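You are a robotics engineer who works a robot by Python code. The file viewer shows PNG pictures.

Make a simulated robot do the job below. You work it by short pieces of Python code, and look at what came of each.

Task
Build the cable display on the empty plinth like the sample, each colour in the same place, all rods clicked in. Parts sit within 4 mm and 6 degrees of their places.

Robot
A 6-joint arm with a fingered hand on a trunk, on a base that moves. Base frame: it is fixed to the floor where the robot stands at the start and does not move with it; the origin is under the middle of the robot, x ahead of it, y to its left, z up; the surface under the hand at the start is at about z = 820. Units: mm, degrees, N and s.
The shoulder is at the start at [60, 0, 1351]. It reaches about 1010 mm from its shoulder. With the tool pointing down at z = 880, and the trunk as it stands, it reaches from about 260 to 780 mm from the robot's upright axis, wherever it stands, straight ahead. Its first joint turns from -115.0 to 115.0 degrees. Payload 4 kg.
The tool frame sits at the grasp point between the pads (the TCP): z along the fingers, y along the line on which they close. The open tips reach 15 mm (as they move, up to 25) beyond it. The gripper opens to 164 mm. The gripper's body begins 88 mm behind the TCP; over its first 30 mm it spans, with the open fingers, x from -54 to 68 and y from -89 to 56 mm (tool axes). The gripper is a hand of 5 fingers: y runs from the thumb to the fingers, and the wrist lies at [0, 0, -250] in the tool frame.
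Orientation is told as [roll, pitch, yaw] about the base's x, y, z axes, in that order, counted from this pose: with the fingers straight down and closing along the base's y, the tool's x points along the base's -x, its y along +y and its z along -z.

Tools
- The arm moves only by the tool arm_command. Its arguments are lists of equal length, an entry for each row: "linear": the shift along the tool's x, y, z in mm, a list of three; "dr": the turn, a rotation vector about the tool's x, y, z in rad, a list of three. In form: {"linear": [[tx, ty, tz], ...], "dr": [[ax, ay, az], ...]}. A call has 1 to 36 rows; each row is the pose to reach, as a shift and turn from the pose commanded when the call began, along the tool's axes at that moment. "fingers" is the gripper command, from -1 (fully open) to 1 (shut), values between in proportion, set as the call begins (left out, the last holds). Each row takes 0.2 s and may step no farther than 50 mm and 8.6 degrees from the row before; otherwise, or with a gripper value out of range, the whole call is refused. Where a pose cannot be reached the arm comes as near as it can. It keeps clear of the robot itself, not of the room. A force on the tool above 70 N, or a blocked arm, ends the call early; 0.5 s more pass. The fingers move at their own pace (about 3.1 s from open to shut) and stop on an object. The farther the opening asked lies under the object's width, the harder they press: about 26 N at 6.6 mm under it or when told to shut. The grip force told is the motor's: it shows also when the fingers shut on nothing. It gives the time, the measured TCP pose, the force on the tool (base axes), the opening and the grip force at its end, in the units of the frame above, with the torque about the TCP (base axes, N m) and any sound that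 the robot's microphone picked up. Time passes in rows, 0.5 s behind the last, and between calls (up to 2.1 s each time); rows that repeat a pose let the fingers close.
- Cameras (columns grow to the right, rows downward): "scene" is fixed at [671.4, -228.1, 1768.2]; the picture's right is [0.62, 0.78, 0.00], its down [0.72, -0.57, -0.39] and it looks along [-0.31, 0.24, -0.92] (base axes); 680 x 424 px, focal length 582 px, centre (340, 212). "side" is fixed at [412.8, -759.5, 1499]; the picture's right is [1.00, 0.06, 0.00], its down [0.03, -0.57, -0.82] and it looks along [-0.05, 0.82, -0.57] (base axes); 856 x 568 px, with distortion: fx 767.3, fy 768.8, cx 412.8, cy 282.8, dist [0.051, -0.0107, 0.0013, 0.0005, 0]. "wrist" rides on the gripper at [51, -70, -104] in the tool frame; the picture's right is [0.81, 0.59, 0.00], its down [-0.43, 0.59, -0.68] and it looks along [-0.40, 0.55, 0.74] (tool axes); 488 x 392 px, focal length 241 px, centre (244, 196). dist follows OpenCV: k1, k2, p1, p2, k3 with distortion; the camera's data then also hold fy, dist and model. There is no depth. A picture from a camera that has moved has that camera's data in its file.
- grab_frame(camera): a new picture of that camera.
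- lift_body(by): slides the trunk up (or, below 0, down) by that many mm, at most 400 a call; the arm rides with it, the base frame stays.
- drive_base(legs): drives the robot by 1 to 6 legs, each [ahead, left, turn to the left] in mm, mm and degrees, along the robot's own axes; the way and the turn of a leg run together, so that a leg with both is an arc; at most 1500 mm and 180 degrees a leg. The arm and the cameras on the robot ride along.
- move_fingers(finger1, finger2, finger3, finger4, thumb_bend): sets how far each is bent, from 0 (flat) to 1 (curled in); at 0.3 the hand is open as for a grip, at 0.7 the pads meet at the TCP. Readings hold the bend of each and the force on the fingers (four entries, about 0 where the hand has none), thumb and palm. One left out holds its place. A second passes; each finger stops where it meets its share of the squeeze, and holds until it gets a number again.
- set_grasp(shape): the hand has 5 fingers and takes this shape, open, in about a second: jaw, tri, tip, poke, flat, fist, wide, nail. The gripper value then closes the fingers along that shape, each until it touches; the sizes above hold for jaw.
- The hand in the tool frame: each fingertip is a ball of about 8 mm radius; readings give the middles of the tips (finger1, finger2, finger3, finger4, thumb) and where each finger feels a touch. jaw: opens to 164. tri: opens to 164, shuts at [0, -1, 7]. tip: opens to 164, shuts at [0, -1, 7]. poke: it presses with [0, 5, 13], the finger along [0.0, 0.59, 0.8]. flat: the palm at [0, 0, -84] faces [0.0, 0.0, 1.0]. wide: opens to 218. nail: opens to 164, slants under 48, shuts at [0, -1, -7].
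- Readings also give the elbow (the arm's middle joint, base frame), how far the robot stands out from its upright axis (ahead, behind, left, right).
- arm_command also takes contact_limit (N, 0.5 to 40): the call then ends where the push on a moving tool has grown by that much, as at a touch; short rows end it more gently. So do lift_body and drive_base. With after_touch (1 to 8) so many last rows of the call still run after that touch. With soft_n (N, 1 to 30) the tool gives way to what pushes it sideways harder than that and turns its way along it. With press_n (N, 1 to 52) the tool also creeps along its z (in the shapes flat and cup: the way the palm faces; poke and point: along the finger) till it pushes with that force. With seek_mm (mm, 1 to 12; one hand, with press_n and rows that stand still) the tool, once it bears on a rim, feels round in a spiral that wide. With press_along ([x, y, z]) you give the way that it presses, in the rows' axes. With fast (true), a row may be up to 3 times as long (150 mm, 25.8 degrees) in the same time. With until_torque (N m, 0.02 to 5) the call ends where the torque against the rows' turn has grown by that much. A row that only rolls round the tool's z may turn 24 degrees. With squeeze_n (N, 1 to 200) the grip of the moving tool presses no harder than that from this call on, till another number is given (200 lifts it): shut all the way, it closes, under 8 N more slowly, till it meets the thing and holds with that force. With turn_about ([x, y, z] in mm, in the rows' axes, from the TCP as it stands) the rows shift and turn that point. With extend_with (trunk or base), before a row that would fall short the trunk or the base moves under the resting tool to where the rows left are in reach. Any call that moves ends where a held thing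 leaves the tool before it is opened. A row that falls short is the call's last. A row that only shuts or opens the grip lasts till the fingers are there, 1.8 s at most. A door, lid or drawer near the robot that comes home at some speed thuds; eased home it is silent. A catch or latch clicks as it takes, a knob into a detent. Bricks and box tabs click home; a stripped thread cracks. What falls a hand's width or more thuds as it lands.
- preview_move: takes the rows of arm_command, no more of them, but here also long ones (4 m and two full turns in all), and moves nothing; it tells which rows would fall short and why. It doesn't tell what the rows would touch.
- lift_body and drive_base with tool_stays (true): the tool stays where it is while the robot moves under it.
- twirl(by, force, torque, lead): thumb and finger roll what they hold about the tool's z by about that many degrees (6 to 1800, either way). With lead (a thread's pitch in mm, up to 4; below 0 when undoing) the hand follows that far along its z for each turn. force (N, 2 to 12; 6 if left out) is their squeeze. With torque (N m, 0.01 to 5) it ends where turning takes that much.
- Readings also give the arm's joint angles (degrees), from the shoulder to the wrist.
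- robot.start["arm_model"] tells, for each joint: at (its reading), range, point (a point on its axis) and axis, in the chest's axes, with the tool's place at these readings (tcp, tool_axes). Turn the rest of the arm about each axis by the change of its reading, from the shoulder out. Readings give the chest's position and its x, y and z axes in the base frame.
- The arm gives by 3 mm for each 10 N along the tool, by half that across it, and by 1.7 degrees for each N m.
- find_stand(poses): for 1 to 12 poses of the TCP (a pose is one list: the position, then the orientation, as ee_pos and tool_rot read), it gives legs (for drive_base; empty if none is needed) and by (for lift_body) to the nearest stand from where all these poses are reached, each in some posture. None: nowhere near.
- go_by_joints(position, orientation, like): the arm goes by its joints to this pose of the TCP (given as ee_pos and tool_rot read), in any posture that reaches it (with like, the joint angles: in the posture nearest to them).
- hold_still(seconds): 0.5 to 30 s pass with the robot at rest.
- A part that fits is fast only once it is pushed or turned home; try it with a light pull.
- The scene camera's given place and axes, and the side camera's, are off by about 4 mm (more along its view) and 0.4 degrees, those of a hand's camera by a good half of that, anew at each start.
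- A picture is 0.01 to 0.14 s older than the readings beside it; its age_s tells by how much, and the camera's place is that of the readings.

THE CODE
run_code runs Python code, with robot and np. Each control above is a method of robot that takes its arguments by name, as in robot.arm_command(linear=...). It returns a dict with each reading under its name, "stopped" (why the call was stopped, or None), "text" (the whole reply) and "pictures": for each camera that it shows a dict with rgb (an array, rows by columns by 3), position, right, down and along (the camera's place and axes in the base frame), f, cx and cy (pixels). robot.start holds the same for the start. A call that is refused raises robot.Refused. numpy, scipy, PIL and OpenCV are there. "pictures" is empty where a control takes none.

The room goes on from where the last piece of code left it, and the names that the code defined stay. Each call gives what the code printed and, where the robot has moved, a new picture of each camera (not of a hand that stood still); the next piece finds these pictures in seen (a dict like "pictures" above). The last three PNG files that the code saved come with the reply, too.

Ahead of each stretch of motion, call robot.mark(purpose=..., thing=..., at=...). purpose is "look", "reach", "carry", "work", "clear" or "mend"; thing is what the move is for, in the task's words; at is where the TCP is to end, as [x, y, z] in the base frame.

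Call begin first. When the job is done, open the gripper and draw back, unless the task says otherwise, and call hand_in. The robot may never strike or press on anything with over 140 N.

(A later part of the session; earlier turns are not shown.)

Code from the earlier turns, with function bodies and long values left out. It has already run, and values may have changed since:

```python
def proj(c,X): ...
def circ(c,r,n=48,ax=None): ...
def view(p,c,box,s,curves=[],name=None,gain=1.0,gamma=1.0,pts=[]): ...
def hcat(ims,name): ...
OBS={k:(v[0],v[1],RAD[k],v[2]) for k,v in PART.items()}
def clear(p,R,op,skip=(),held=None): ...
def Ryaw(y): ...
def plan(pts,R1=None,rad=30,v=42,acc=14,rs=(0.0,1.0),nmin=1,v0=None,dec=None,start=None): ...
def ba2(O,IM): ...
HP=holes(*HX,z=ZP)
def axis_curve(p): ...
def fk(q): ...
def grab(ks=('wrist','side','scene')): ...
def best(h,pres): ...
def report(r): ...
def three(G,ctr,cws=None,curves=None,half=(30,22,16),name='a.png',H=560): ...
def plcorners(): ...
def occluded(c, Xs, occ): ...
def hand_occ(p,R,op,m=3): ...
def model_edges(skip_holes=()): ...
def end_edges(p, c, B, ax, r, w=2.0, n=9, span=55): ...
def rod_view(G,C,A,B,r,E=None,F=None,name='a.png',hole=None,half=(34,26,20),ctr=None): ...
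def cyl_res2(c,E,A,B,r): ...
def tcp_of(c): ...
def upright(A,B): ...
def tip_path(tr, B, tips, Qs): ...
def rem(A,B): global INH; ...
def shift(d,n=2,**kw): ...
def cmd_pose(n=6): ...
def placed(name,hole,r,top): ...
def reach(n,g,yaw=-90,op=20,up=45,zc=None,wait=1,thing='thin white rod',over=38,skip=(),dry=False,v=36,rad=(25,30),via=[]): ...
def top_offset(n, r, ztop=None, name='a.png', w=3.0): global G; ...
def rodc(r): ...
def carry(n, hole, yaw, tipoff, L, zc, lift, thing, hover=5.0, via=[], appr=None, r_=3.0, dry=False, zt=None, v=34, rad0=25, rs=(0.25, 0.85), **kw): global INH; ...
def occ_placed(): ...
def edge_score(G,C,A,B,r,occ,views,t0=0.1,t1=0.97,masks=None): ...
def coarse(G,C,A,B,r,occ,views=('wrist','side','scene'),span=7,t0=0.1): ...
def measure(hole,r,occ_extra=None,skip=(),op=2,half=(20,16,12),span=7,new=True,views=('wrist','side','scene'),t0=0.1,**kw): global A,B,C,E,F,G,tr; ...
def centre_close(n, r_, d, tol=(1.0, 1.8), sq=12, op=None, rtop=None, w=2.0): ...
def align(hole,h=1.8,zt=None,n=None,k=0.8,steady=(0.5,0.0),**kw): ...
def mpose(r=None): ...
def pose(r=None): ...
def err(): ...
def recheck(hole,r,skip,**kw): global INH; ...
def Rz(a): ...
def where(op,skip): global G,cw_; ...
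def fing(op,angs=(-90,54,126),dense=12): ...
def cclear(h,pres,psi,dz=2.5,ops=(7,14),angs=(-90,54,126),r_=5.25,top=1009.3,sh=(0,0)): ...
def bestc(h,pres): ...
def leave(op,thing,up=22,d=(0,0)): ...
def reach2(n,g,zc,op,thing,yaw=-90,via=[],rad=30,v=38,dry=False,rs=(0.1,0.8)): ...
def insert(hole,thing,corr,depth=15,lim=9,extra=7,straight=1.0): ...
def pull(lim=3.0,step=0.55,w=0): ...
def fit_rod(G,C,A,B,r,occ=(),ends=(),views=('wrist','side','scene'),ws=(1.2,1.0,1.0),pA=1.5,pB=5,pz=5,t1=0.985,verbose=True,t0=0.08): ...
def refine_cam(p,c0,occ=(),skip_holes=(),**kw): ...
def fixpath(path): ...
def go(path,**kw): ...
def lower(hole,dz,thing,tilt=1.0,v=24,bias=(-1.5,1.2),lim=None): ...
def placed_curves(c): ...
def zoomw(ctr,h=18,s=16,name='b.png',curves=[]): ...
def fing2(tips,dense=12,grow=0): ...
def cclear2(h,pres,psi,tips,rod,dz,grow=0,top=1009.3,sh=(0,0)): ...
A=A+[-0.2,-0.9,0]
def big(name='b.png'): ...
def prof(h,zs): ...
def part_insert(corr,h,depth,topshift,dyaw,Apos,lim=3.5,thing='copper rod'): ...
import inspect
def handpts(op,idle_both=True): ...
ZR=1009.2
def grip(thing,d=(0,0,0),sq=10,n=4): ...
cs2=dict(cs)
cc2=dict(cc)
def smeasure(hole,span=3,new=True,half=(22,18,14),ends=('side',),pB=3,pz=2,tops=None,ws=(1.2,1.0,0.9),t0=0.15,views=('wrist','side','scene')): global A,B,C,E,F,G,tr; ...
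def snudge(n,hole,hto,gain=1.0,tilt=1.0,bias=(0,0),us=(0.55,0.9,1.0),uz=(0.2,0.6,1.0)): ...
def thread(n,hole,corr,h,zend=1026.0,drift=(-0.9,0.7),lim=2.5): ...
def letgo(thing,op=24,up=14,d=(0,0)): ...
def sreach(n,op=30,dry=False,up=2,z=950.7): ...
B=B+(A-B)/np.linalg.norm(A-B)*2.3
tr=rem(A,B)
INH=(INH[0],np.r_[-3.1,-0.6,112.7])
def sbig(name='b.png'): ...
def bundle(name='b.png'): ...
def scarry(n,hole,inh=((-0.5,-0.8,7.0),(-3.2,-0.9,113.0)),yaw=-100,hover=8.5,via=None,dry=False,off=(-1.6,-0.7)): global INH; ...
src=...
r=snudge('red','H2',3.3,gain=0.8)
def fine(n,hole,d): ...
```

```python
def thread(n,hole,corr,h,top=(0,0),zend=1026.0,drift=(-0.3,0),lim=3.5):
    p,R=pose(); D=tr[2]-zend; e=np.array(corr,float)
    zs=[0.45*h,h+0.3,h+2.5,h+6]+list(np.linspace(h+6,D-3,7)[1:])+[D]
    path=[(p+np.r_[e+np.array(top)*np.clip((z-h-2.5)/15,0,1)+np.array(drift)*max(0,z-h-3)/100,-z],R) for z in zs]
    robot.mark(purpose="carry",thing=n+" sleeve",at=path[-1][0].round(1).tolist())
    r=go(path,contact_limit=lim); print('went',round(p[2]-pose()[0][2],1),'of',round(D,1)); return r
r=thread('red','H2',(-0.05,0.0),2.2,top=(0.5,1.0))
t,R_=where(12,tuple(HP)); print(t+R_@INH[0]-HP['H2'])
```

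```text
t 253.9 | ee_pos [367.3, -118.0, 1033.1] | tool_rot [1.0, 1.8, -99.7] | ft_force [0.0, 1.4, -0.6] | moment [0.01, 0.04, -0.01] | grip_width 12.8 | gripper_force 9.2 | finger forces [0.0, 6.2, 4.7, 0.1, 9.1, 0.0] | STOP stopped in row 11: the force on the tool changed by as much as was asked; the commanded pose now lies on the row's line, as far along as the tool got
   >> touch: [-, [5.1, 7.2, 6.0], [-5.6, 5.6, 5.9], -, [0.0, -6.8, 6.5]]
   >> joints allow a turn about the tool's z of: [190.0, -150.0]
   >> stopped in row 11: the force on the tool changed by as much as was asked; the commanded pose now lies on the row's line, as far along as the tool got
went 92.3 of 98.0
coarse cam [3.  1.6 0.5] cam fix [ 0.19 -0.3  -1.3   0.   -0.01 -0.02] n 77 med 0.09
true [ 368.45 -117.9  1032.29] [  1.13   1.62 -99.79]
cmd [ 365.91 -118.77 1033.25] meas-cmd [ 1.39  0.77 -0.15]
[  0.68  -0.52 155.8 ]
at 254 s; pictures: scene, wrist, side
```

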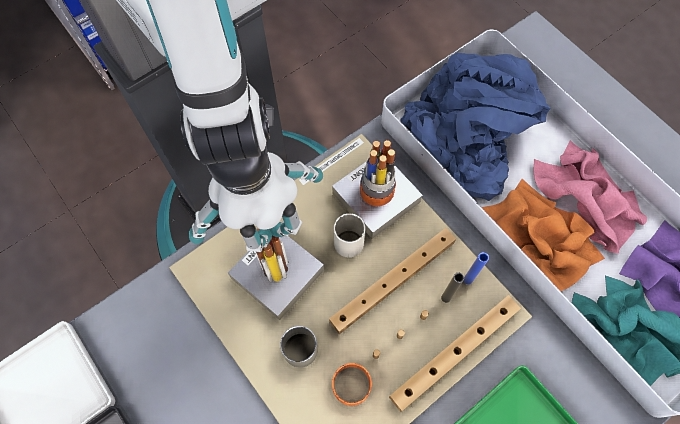

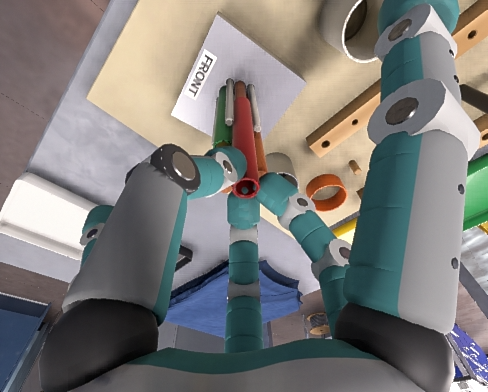

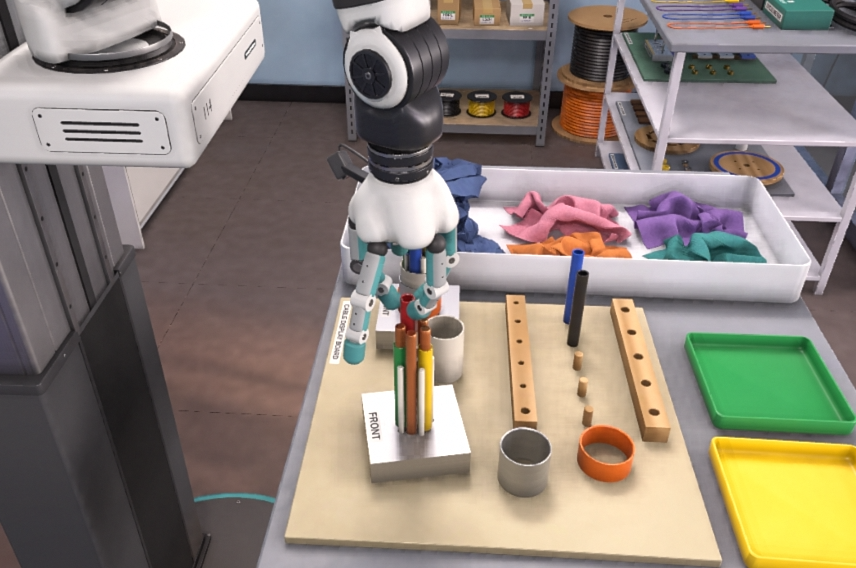

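```python
r=letgo("red sleeve",op=24,up=9,d=(3,2.5))
placed('red','H2',7.6,985)
o=sreach('black')
bundle()
```

```text
t 255.8 | ee_pos [370.7, -117.1, 1042.6] | tool_rot [1.1, 1.8, -99.7] | ft_force [-0.1, 0.1, 0.6] | moment [0.0, 0.02, 0.02] | grip_width 23.5 | gripper_force 0.1 | finger forces [0.0, 0.0, 0.0, 0.0, 0.0, 0.1]  
   >> joints allow a turn about the tool's z of: [190.0, -150.0]
14 [(14.2, 'c5'), (20.4, 'c3'), (16.6, 'c2'), (12.1, 'c5'), (30.7, 'c5'), (55.6, 'c5'), (85.6, 'c4'), (68.9, 'blue'), (52.0, 'blue'), (36.6, 'blue'), (26.8, 'blue'), (24.1, 'blue'), (23.8, 'blue'), (23.7, 'blue')]
end error [ 0.67 -1.22 -1.03]
t 259.1 | ee_pos [578.3, 62.3, 950.9] | tool_rot [-0.2, -0.2, -90.4] | ft_force [1.1, -0.1, 0.4] | moment [0.01, 0.0, 0.0] | grip_width 30.4 | gripper_force 0.0 | finger forces [0.1, 0.0, 0.0, 0.0, 0.0, 0.0]  
   >> joints allow a turn about the tool's z of: [160.0, -180.0]
cmd [579.05  61.25 950.67] meas-cmd [-0.75  1.05  0.23]
top at [580.18  61.95 951.4 ] r 7.05 tcp [579.1   61.81 952.45] offset (base) [ 1.08  0.15 -1.05]
at 259 s; pictures: scene, wrist, side, a.png, b.png
```

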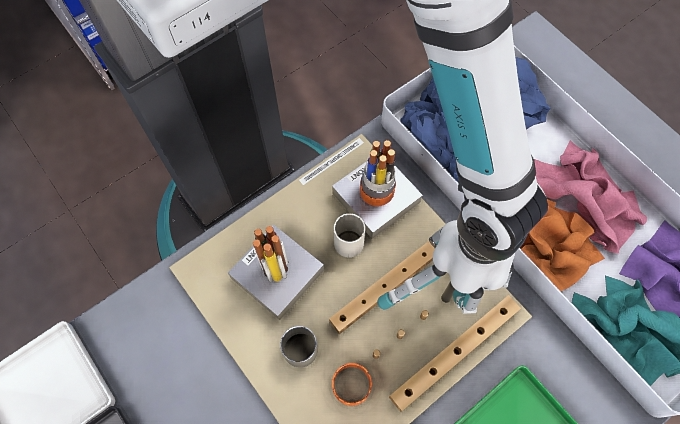

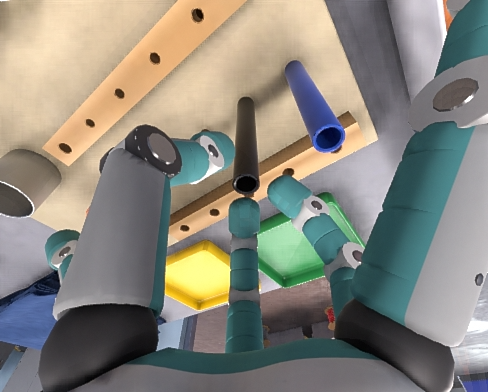

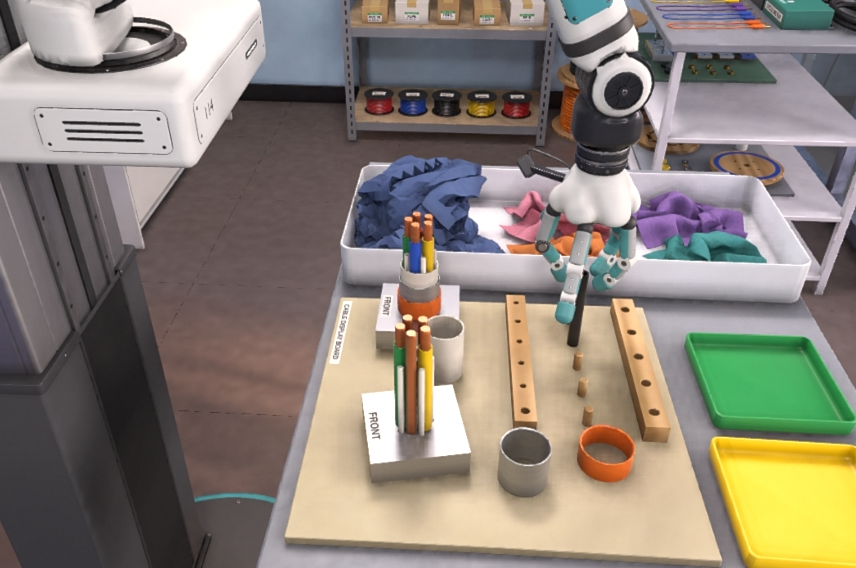

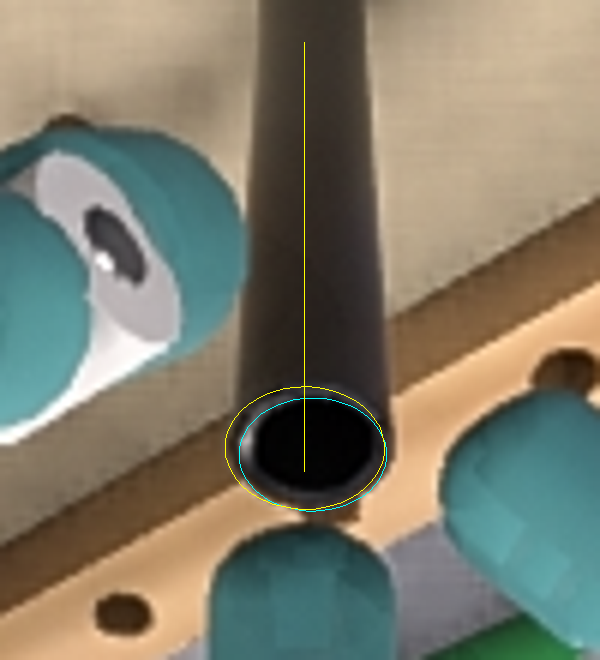

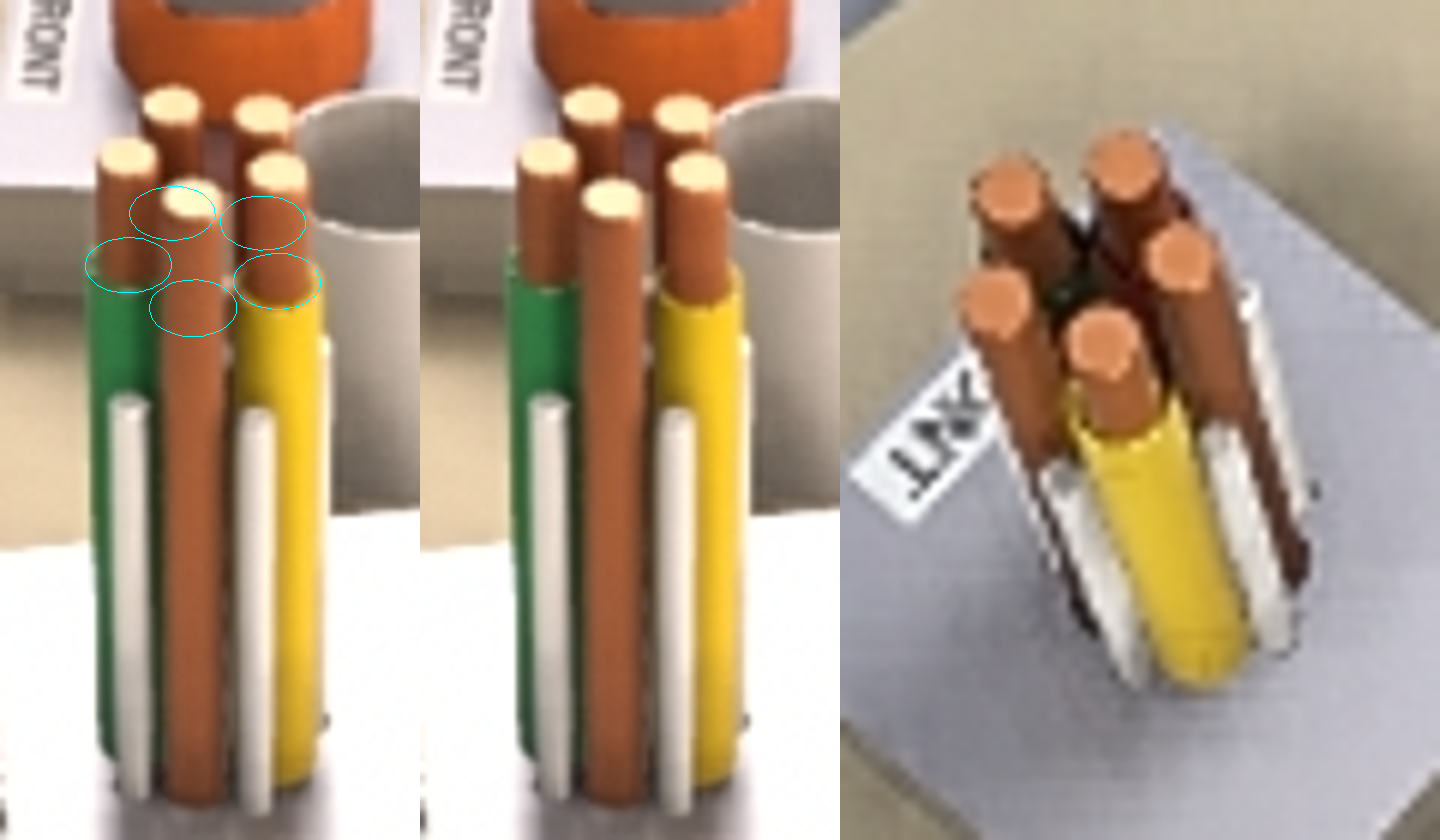

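```python
r=grip("black sleeve",(0.9,0.7,-0.5))
if sum(t is not None for t in r['touch'])==3 and r['grip_width']>9:
    r=scarry('black','H3',inh=((-0.3,-0.4,7.0),(-2.5,-1.0,113.0)),off=(-1.6,-0.6),hover=8.5)
    smeasure('H3',ends=(),pz=0.5,ws=(1.3,1.1,1.0,0.9))
```

```text
t 260.4 | ee_pos [579.9, 62.8, 951.4] | tool_rot [-0.3, -0.2, -90.6] | ft_force [0.0, -0.4, -0.4] | moment [-0.03, 0.0, 0.0] | grip_width 11.5 | gripper_force 10.5 | finger forces [0.0, 3.8, 3.9, 0.0, 6.3, 0.1]  
   >> mean force: [0.4, 0.16, 0.43]
   >> touch: [-, [3.9, 5.8, 6.3], [-3.9, 6.6, 6.5], -, [0.0, -7.5, 6.9]]
   >> joints allow a turn about the tool's z of: [160.0, -180.0]
rows 16 clear [(2.3, 'mat'), (17.8, 'mat'), (35.3, 'blue'), (45.0, 'blue'), (66.6, 'blue'), (92.4, 'blue'), (93.6, 'Rw'), (93.9, 'Rw'), (99.1, 'c5'), (74.9, 'c4'), (51.2, 'c4'), (31.9, 'c4'), (19.7, 'c4'), (13.2, 'c4'), (5.0, 'c4'), (0.9, 'c4')]
end error [ 0.41 -1.29 -0.83]
t 263.9 | ee_pos [384.1, -120.8, 1129.6] | tool_rot [0.3, 1.4, -99.7] | ft_force [0.0, 1.0, 0.0] | moment [-0.01, 0.02, -0.01] | grip_width 12.1 | gripper_force 10.3 | finger forces [0.0, 5.4, 5.9, 0.1, 9.1, 0.0]  
   >> touch: [-, [3.6, 5.7, 6.0], [-3.9, 6.9, 5.8], -, [0.2, -6.4, 5.9]]
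   >> joints allow a turn about the tool's z of: [180.0, -160.0]
cmd [ 383.4  -119.06 1130.45] meas-cmd [ 0.7  -1.74 -0.85]
coarse cam [ 2.3  2.3 -2.5] cam fix [-0.18 -0.15 -0.41 -0.02 -0.01  0.02] n 71 med 0.11
H1 [0.19 0.46] 5.0 H2 [0.18 0.44] 5.0 H5 [0.08 0.44] 5.03 
coarse [ 385.97 -120.67 1122.16] [ 387.95 -121.39 1016.13]
rod A [ 386.1  -120.69 1122.16] B [ 387.49 -120.27 1016.13] {'wrist': (43, 0.08), 'side': (47, 0.06), 'scene': (26, 0.04)}
in hand [-0.71  0.31  6.99] [ -2.53   1.08 113.01] tcp [ 385.85 -120.1  1129.16] [  0.28   1.34 -99.76]
end-rod [ 2.77 -1.18  6.93] lean [-0.75 -0.23]
at 264 s; pictures: scene, wrist, side, a.png
```

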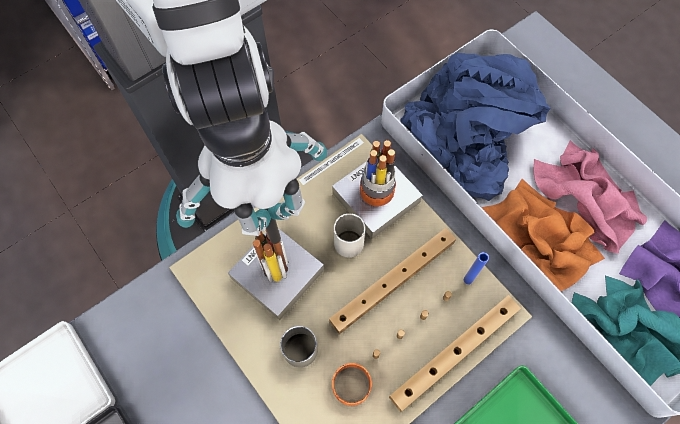

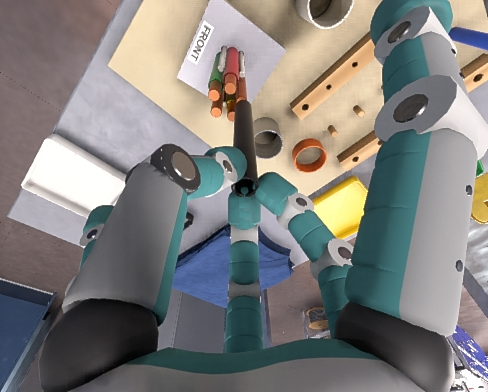

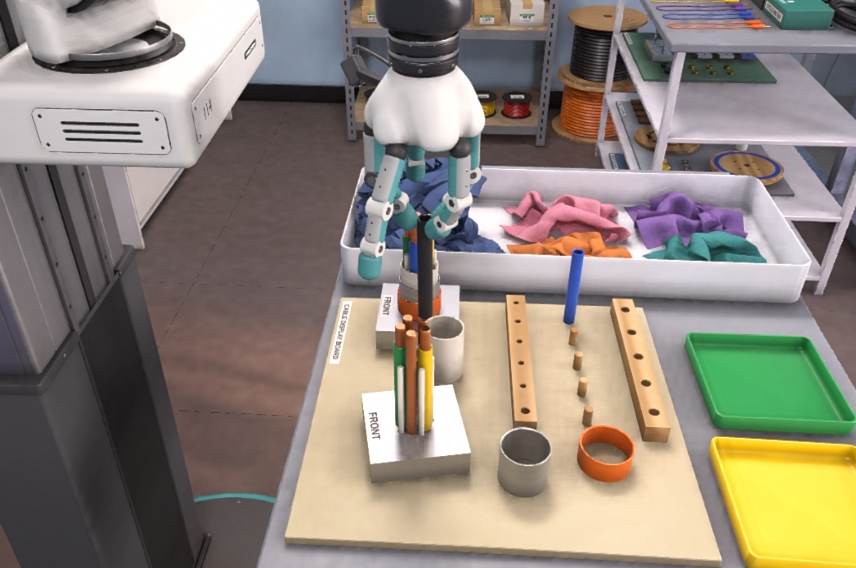

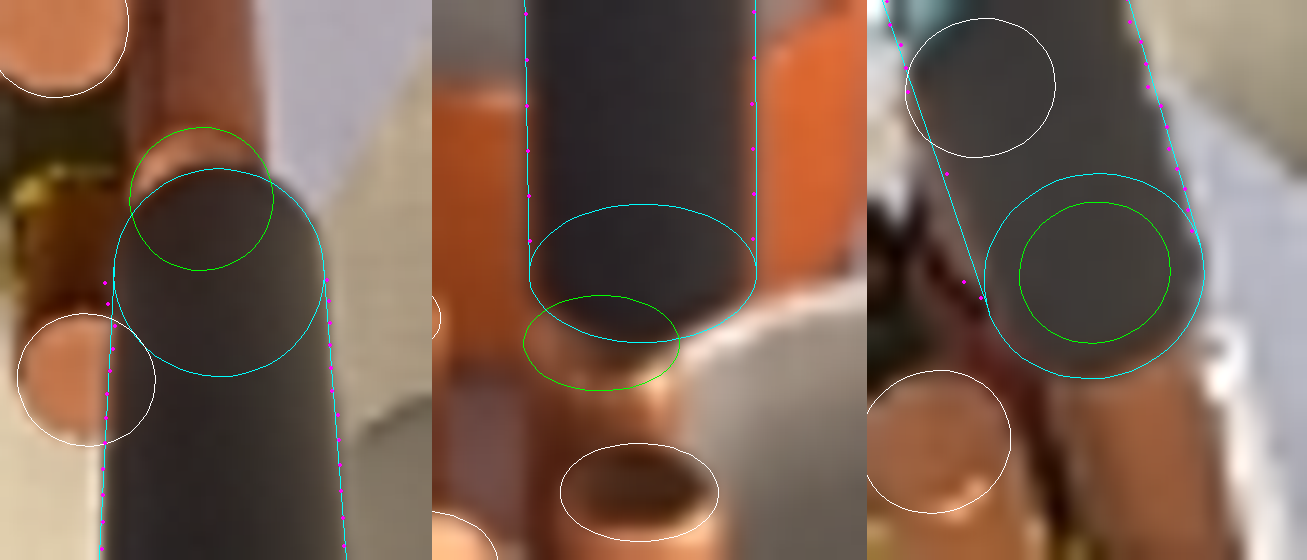

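```python
r=snudge('black','H3',2.8,gain=0.85,tilt=0.7)
smeasure('H3',span=0,pB=3,pz=0.5,ends=(),ws=(1.3,1.1,1.0,0.9))
```

```text
t 264.8 | ee_pos [381.9, -119.0, 1128.1] | tool_rot [-0.1, 0.8, -99.7] | ft_force [0.9, -0.6, -0.6] | moment [-0.01, -0.04, 0.02] | grip_width 12.1 | gripper_force 9.9 | finger forces [0.0, 5.4, 5.8, 0.0, 9.0, 0.0]  
   >> touch: [-, [4.2, 4.5, 6.1], [-4.1, 6.2, 5.6], -, [0.2, -6.4, 5.8]]
   >> joints allow a turn about the tool's z of: [180.0, -160.0]
cmd [ 381.94 -117.81 1126.49] meas-cmd [-0.04 -1.19  1.61]
coarse cam [ 0.9  1.6 -2.5] cam fix [ 0.13 -0.05  0.19  0.01 -0.03  0.02] n 73 med 0.07
H1 [0.22 0.66] 4.91 H2 [0.16 0.29] 5.01 H5 [-0.02  0.44] 5.02 
rod A [ 384.11 -118.62 1118.94] B [ 384.46 -119.04 1012.91] {'wrist': (42, 0.09), 'side': (48, 0.07), 'scene': (22, 0.06)}
in hand [-0.57  0.4   7.  ] [ -2.54   0.77 113.01] tcp [ 383.79 -118.1  1125.94] [  0.03   0.87 -99.71]
end-rod [-0.26  0.06  3.71] lean [-0.19  0.23]
at 265 s; pictures: scene, wrist, side, a.png
```

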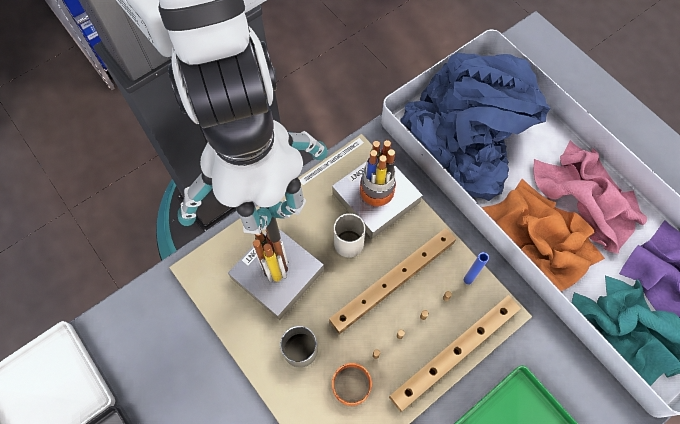

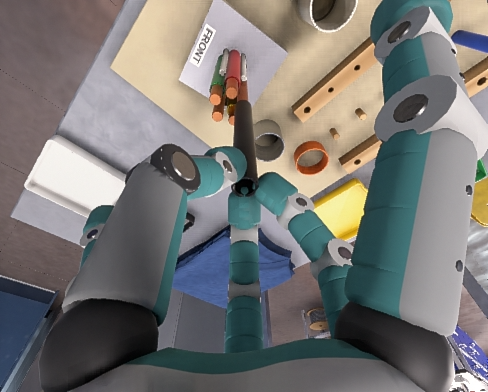

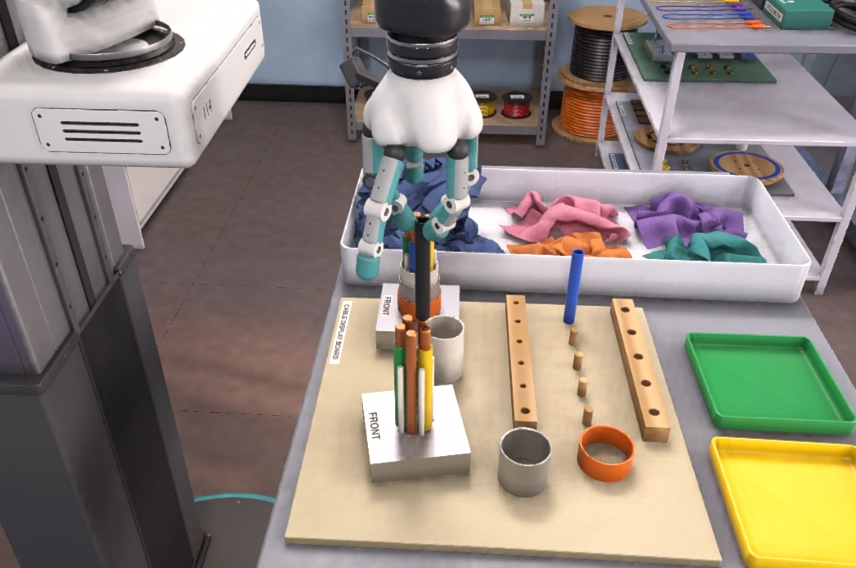

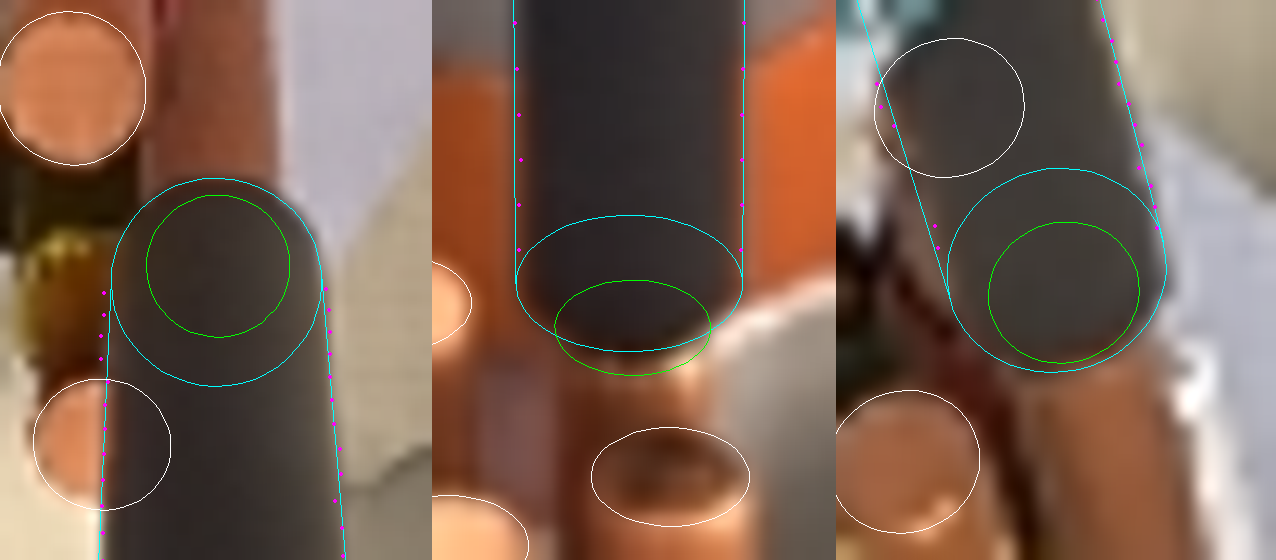

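```python
r=thread('black','H3',(0.15,0.0),3.7,top=(0.7,0.2),drift=(-1.0,0.2),lim=4.0)
t,R_=where(12,tuple(HP)); print(t+R_@INH[0]-HP['H3'])
```

```text
t 269.6 | ee_pos [383.4, -118.4, 1027.1] | tool_rot [-0.1, 0.8, -99.8] | ft_force [1.0, -2.4, 1.0] | moment [-0.02, -0.02, 0.02] | grip_width 12.2 | gripper_force 9.9 | finger forces [0.1, 5.4, 6.4, 0.0, 8.2, 0.0]  
   >> touch: [-, [4.1, 7.7, 6.3], [-5.0, 6.6, 6.7], -, [0.2, -7.5, 5.2]]
   >> joints allow a turn about the tool's z of: [180.0, -160.0]
went 99.8 of 99.9
coarse cam [1.6 2.3 0.5] cam fix [-0.07 -0.21 -0.47 -0.02 -0.03 -0.01] n 77 med 0.08
true [ 384.11 -117.05 1026.66] [ -0.04   0.8  -99.75]
cmd [ 381.95 -116.93 1026.73] meas-cmd [ 1.45 -1.47  0.37]
[ -0.29   1.51 150.16]
at 270 s; pictures: scene, wrist, side
```

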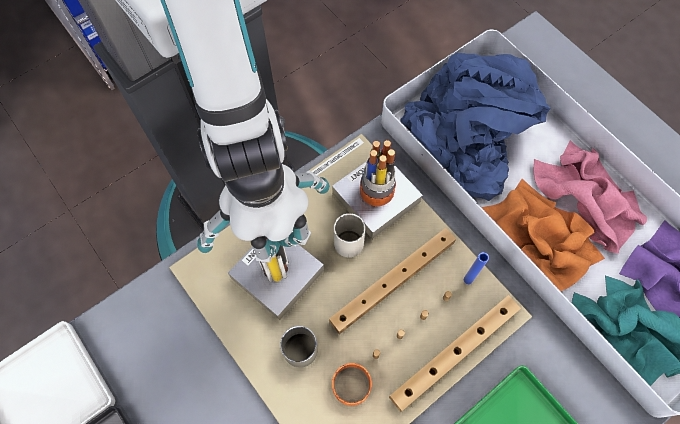

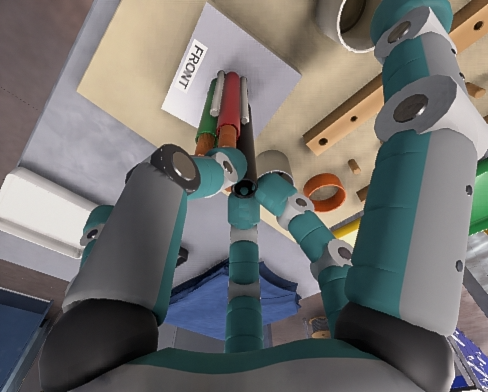

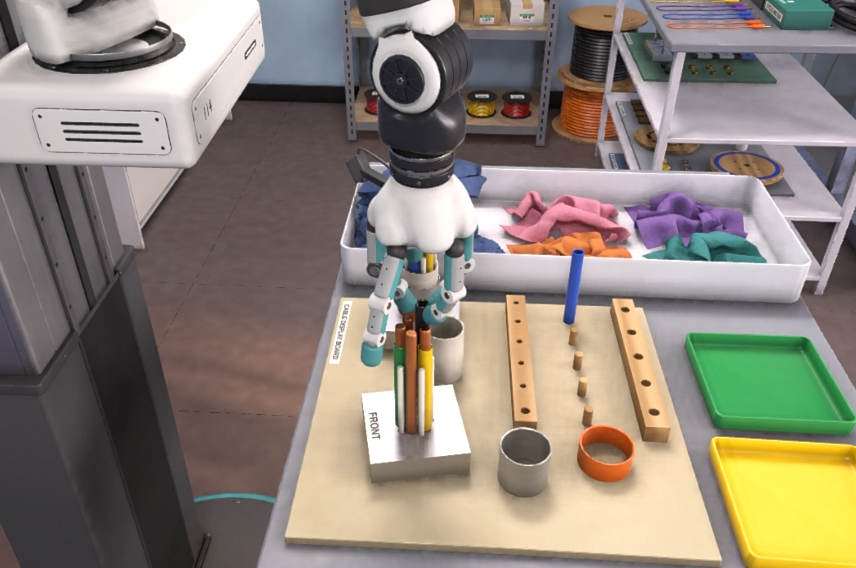

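```python
r=letgo("black sleeve",op=24,up=15,d=(3,3))
placed('black','H3',7.6,985)
G=grab(('side','scene'))
pts=[[550,200,934],[543,223,949],[550,200,900]]
ims=[]
for k,c in (('side',cs2),('scene',cc2)):
    u,v=proj(c,[550,210,915]); ims.append(view(G[k],c,(u-70,v-60,u+70,v+60),4,[circ(np.array(q,float),10) for q in pts]))
hcat(ims,'b.png')
```

```text
t 271.4 | ee_pos [385.0, -115.4, 1042.7] | tool_rot [0.0, 0.8, -99.7] | ft_force [0.7, 0.1, 0.3] | moment [0.04, -0.01, 0.02] | grip_width 24.1 | gripper_force 0.0 | finger forces [0.0, 0.1, 0.0, 0.0, 0.0, 0.1]  
   >> joints allow a turn about the tool's z of: [180.0, -160.0]
at 271 s; pictures: scene, wrist, side, b.png
```

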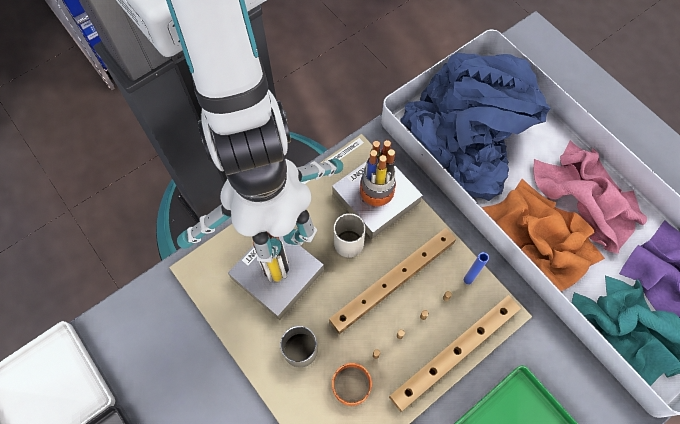

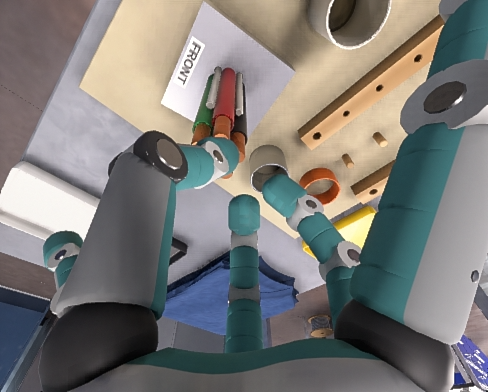

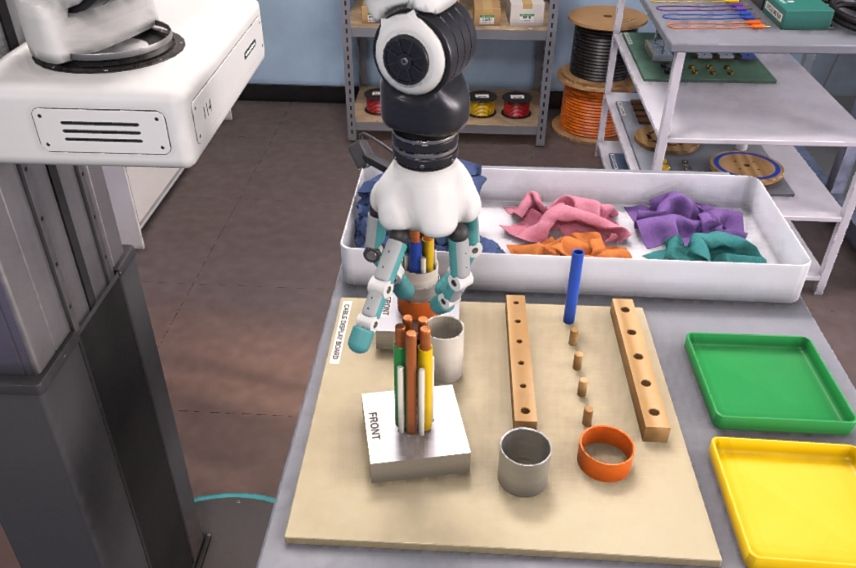

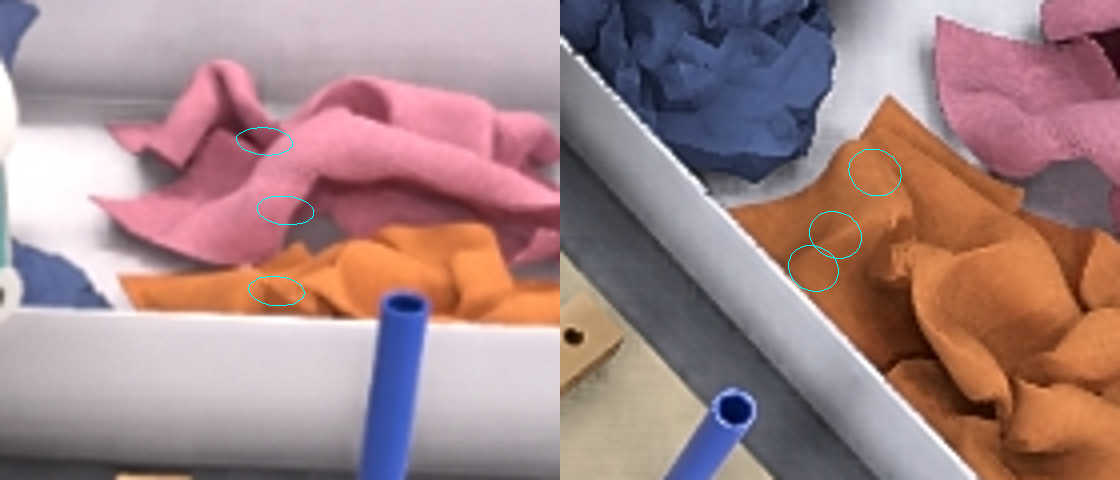

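```python
o=sreach('blue',z=950.4)
```

```text
14 [(15.2, 'c3'), (26.2, 'c4'), (16.2, 'c2'), (19.8, 'c5'), (38.5, 'c4'), (65.2, 'c4'), (91.8, 'sample'), (86.4, 'bin9'), (79.9, 'bin9'), (66.2, 'bin8'), (49.2, 'bin8'), (35.5, 'bin8'), (26.5, 'bin8'), (22.4, 'bin8')]
end error [0.09 0.23 1.05]
t 274.5 | ee_pos [582.4, 110.6, 950.7] | tool_rot [-0.1, 0.1, -90.2] | ft_force [0.5, 0.4, 0.4] | moment [-0.01, -0.02, -0.01] | grip_width 31.3 | gripper_force 0.1 | finger forces [0.0, 0.1, 0.1, 0.0, 0.0, 0.0]  
   >> joints allow a turn about the tool's z of: [160.0, -180.0]
cmd [580.11 111.86 950.12] meas-cmd [ 2.29 -1.26  0.58]
top at [580.3  112.26 951.4 ] r 7.08 tcp [581.12 110.32 950.93] offset (base) [-0.83  1.93  0.47]
at 275 s; pictures: scene, wrist, side, a.png
```

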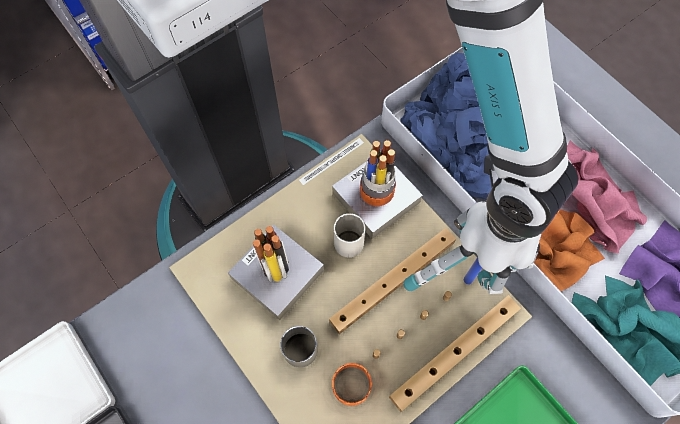

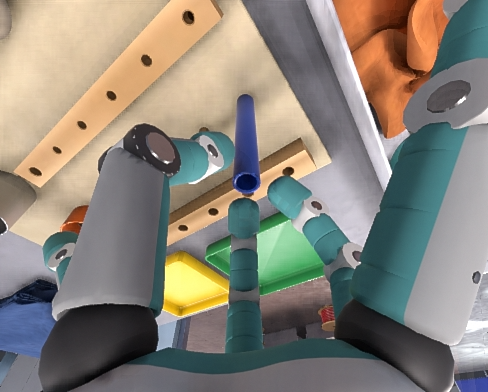

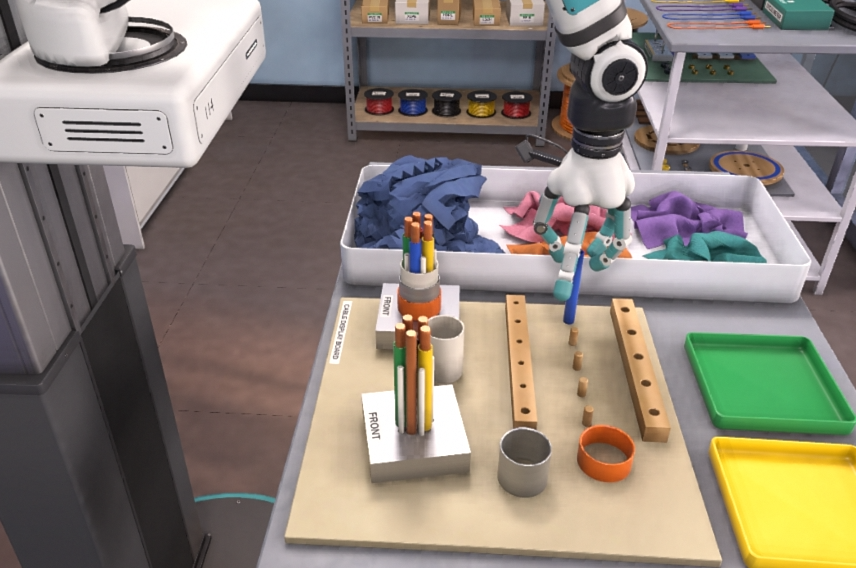

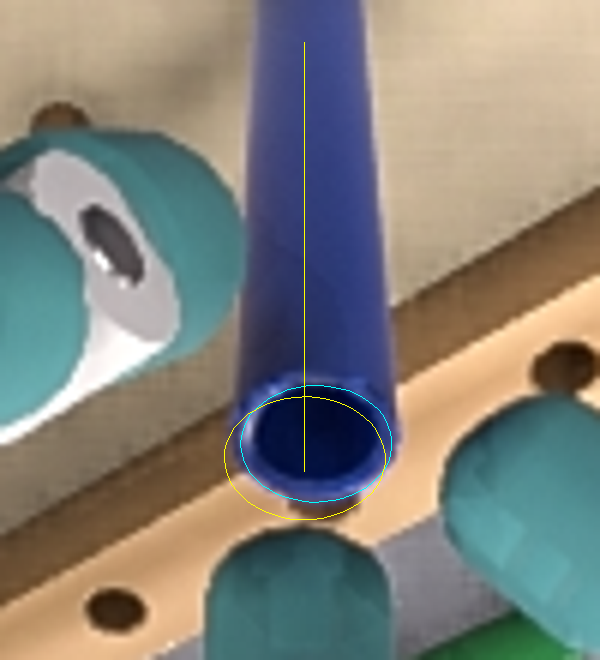

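```python
r=grip("blue sleeve",(-0.6,1.7,0.0))
if sum(t is not None for t in r['touch'])==3 and r['grip_width']>9:
    r=scarry('blue','H5',inh=((-0.3,-0.2,7.0),(-2.5,-0.4,113.0)),off=(-1.8,-0.3),hover=8.5)
    smeasure('H5',ends=(),pz=0.5,ws=(1.3,1.1,1.0,0.9))
```

```text
t 275.8 | ee_pos [580.2, 112.8, 950.9] | tool_rot [-0.1, 0.1, -90.2] | ft_force [-0.1, 0.5, -0.3] | moment [0.01, -0.04, -0.02] | grip_width 9.9 | gripper_force 7.4 | finger forces [0.1, 2.6, 2.6, 0.0, 3.8, 0.1]  
   >> mean force: [-0.03, 0.16, 0.42]
   >> touch: [-, [3.9, 5.9, 6.0], [-2.2, 4.3, 7.2], -, [-0.3, -9.1, 6.9]]
   >> joints allow a turn about the tool's z of: [160.0, -180.0]
rows 18 clear [(1.4, 'mat'), (16.3, 'mat'), (39.5, 'mat'), (60.0, 'bin11'), (81.8, 'bin10'), (100.9, 'mat'), (97.5, 'Rw'), (86.6, 'Rw'), (85.2, 'Rw'), (91.6, 'c4'), (74.5, 'c4'), (47.9, 'c4'), (27.5, 'c4'), (17.3, 'c4'), (17.0, 'c5'), (12.9, 'c2'), (4.9, 'c2'), (0.9, 'c2')]
end error [ 0.39 -1.14 -0.85]
t 279.7 | ee_pos [371.4, -143.8, 1129.5] | tool_rot [0.2, 1.4, -99.8] | ft_force [-0.3, 0.4, -0.1] | moment [-0.01, 0.04, 0.0] | grip_width 11.7 | gripper_force 10.0 | finger forces [0.0, 5.5, 5.3, 0.1, 8.9, 0.0]  
   >> touch: [-, [4.1, 6.3, 6.2], [-4.9, 4.8, 5.7], -, [0.5, -7.8, 5.9]]
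   >> joints allow a turn about the tool's z of: [190.0, -150.0]
cmd [ 372.05 -143.12 1130.65] meas-cmd [-0.65 -0.68 -1.15]
coarse cam [ 2.3  2.3 -1. ] cam fix [ 0.07 -0.1  -0.57  0.    0.01 -0.02] n 66 med 0.08
H1 [0.42 0.4 ] 4.99 H2 [0.56 0.5 ] 5.1 H3 [0.21 0.5 ] 5.03 H4 [0.11 0.33] 4.95 
coarse [ 372.87 -142.13 1121.68] [ 370.64 -141.26 1015.65]
rod A [ 372.53 -141.82 1121.68] B [ 370.99 -141.15 1015.65] {'wrist': (43, 0.05), 'side': (46, 0.05), 'scene': (27, 0.08)}
in hand [ 0.31 -1.46  7.01] [ -1.86  -3.2  113.01] tcp [ 373.88 -142.54 1128.68] [  0.06   1.39 -99.81]
end-rod [-2.72  1.98  6.45] lean [ 0.83 -0.36]
at 280 s; pictures: scene, wrist, side, a.png
```

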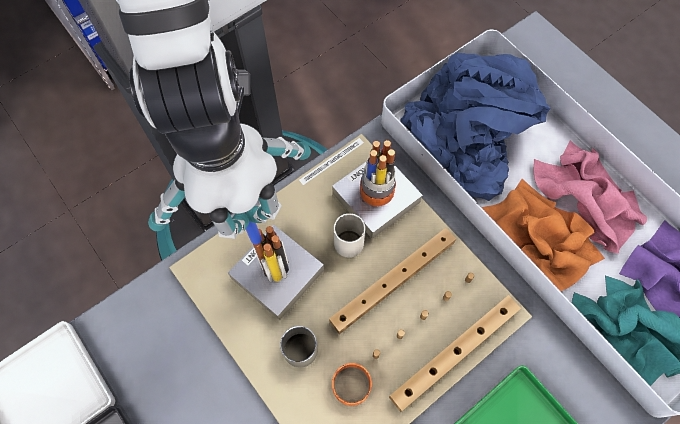

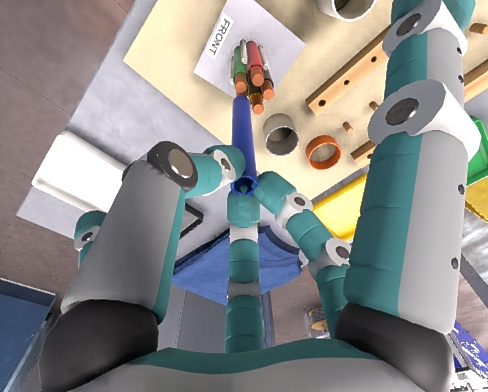

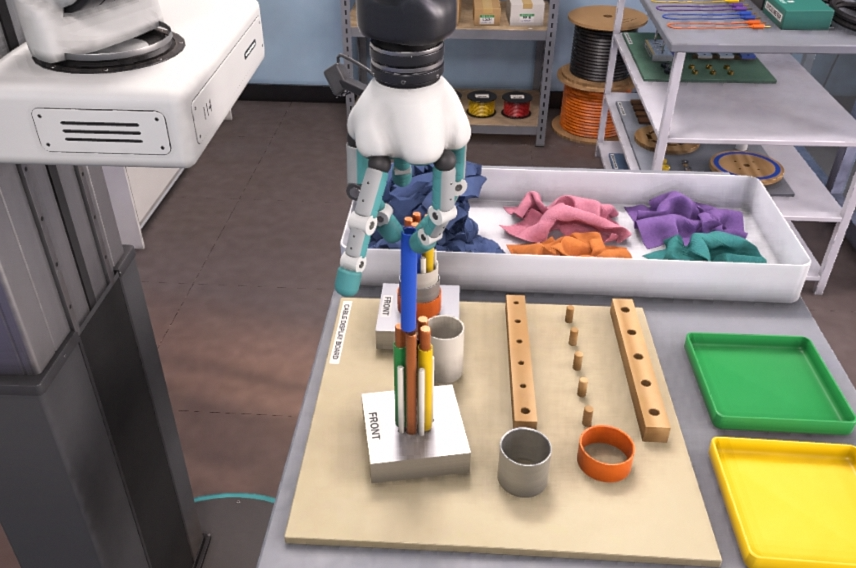

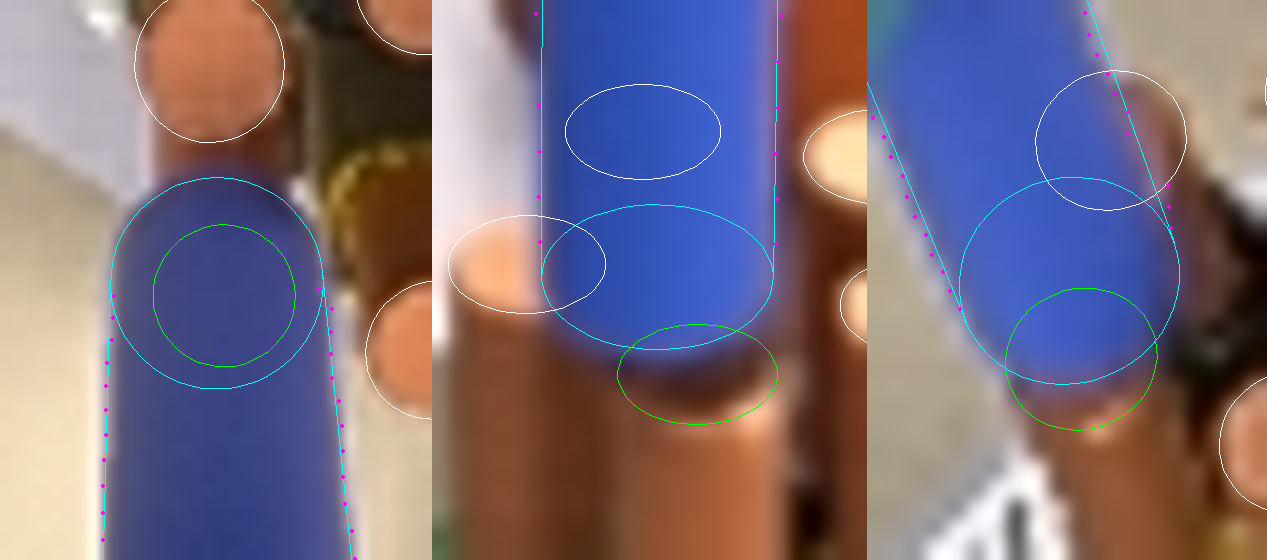

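```python
B=B-[0,0,0.9]; tr=rem(A,B)
r=snudge('blue','H5',2.8,gain=0.85,tilt=0.7)
smeasure('H5',span=0,pB=3,pz=0.5,ends=(),ws=(1.3,1.1,1.0,0.9))
```

```text
in hand [ 0.31 -1.46  7.01] [ -1.88  -3.2  113.91] tcp [ 373.88 -142.54 1128.68] [  0.06   1.39 -99.81]
t 280.8 | ee_pos [373.0, -145.9, 1128.1] | tool_rot [0.5, 1.1, -99.7] | ft_force [-0.1, 0.1, -1.2] | moment [0.01, -0.01, 0.0] | grip_width 11.7 | gripper_force 10.3 | finger forces [0.0, 5.5, 5.3, 0.0, 8.8, 0.0]  
   >> touch: [-, [3.8, 6.2, 6.6], [-4.1, 4.7, 5.9], -, [0.0, -8.5, 6.6]]
   >> joints allow a turn about the tool's z of: [190.0, -150.0]
cmd [ 373.14 -144.23 1127.86] meas-cmd [-0.14 -1.67  0.24]
coarse cam [ 2.3  1.6 -2.5] cam fix [-0.25  0.04  0.24 -0.01  0.02 -0.01] n 62 med 0.05
H1 [0.31 0.62] 4.92 H2 [0.35 0.56] 4.99 H3 [0.1  0.57] 4.94 H4 [0.06 0.67] 5.11 
rod A [ 373.58 -142.93 1119.  ] B [ 373.1  -142.96 1012.07] {'wrist': (43, 0.04), 'side': (47, 0.08), 'scene': (29, 0.05)}
in hand [ 0.4  -1.78  7.01] [ -1.68  -3.17 113.92] tcp [ 375.19 -143.75 1126.02] [  0.49   1.06 -99.82]
end-rod [-0.62  0.17  2.87] lean [0.26 0.01]
at 281 s; pictures: scene, wrist, side, a.png
```

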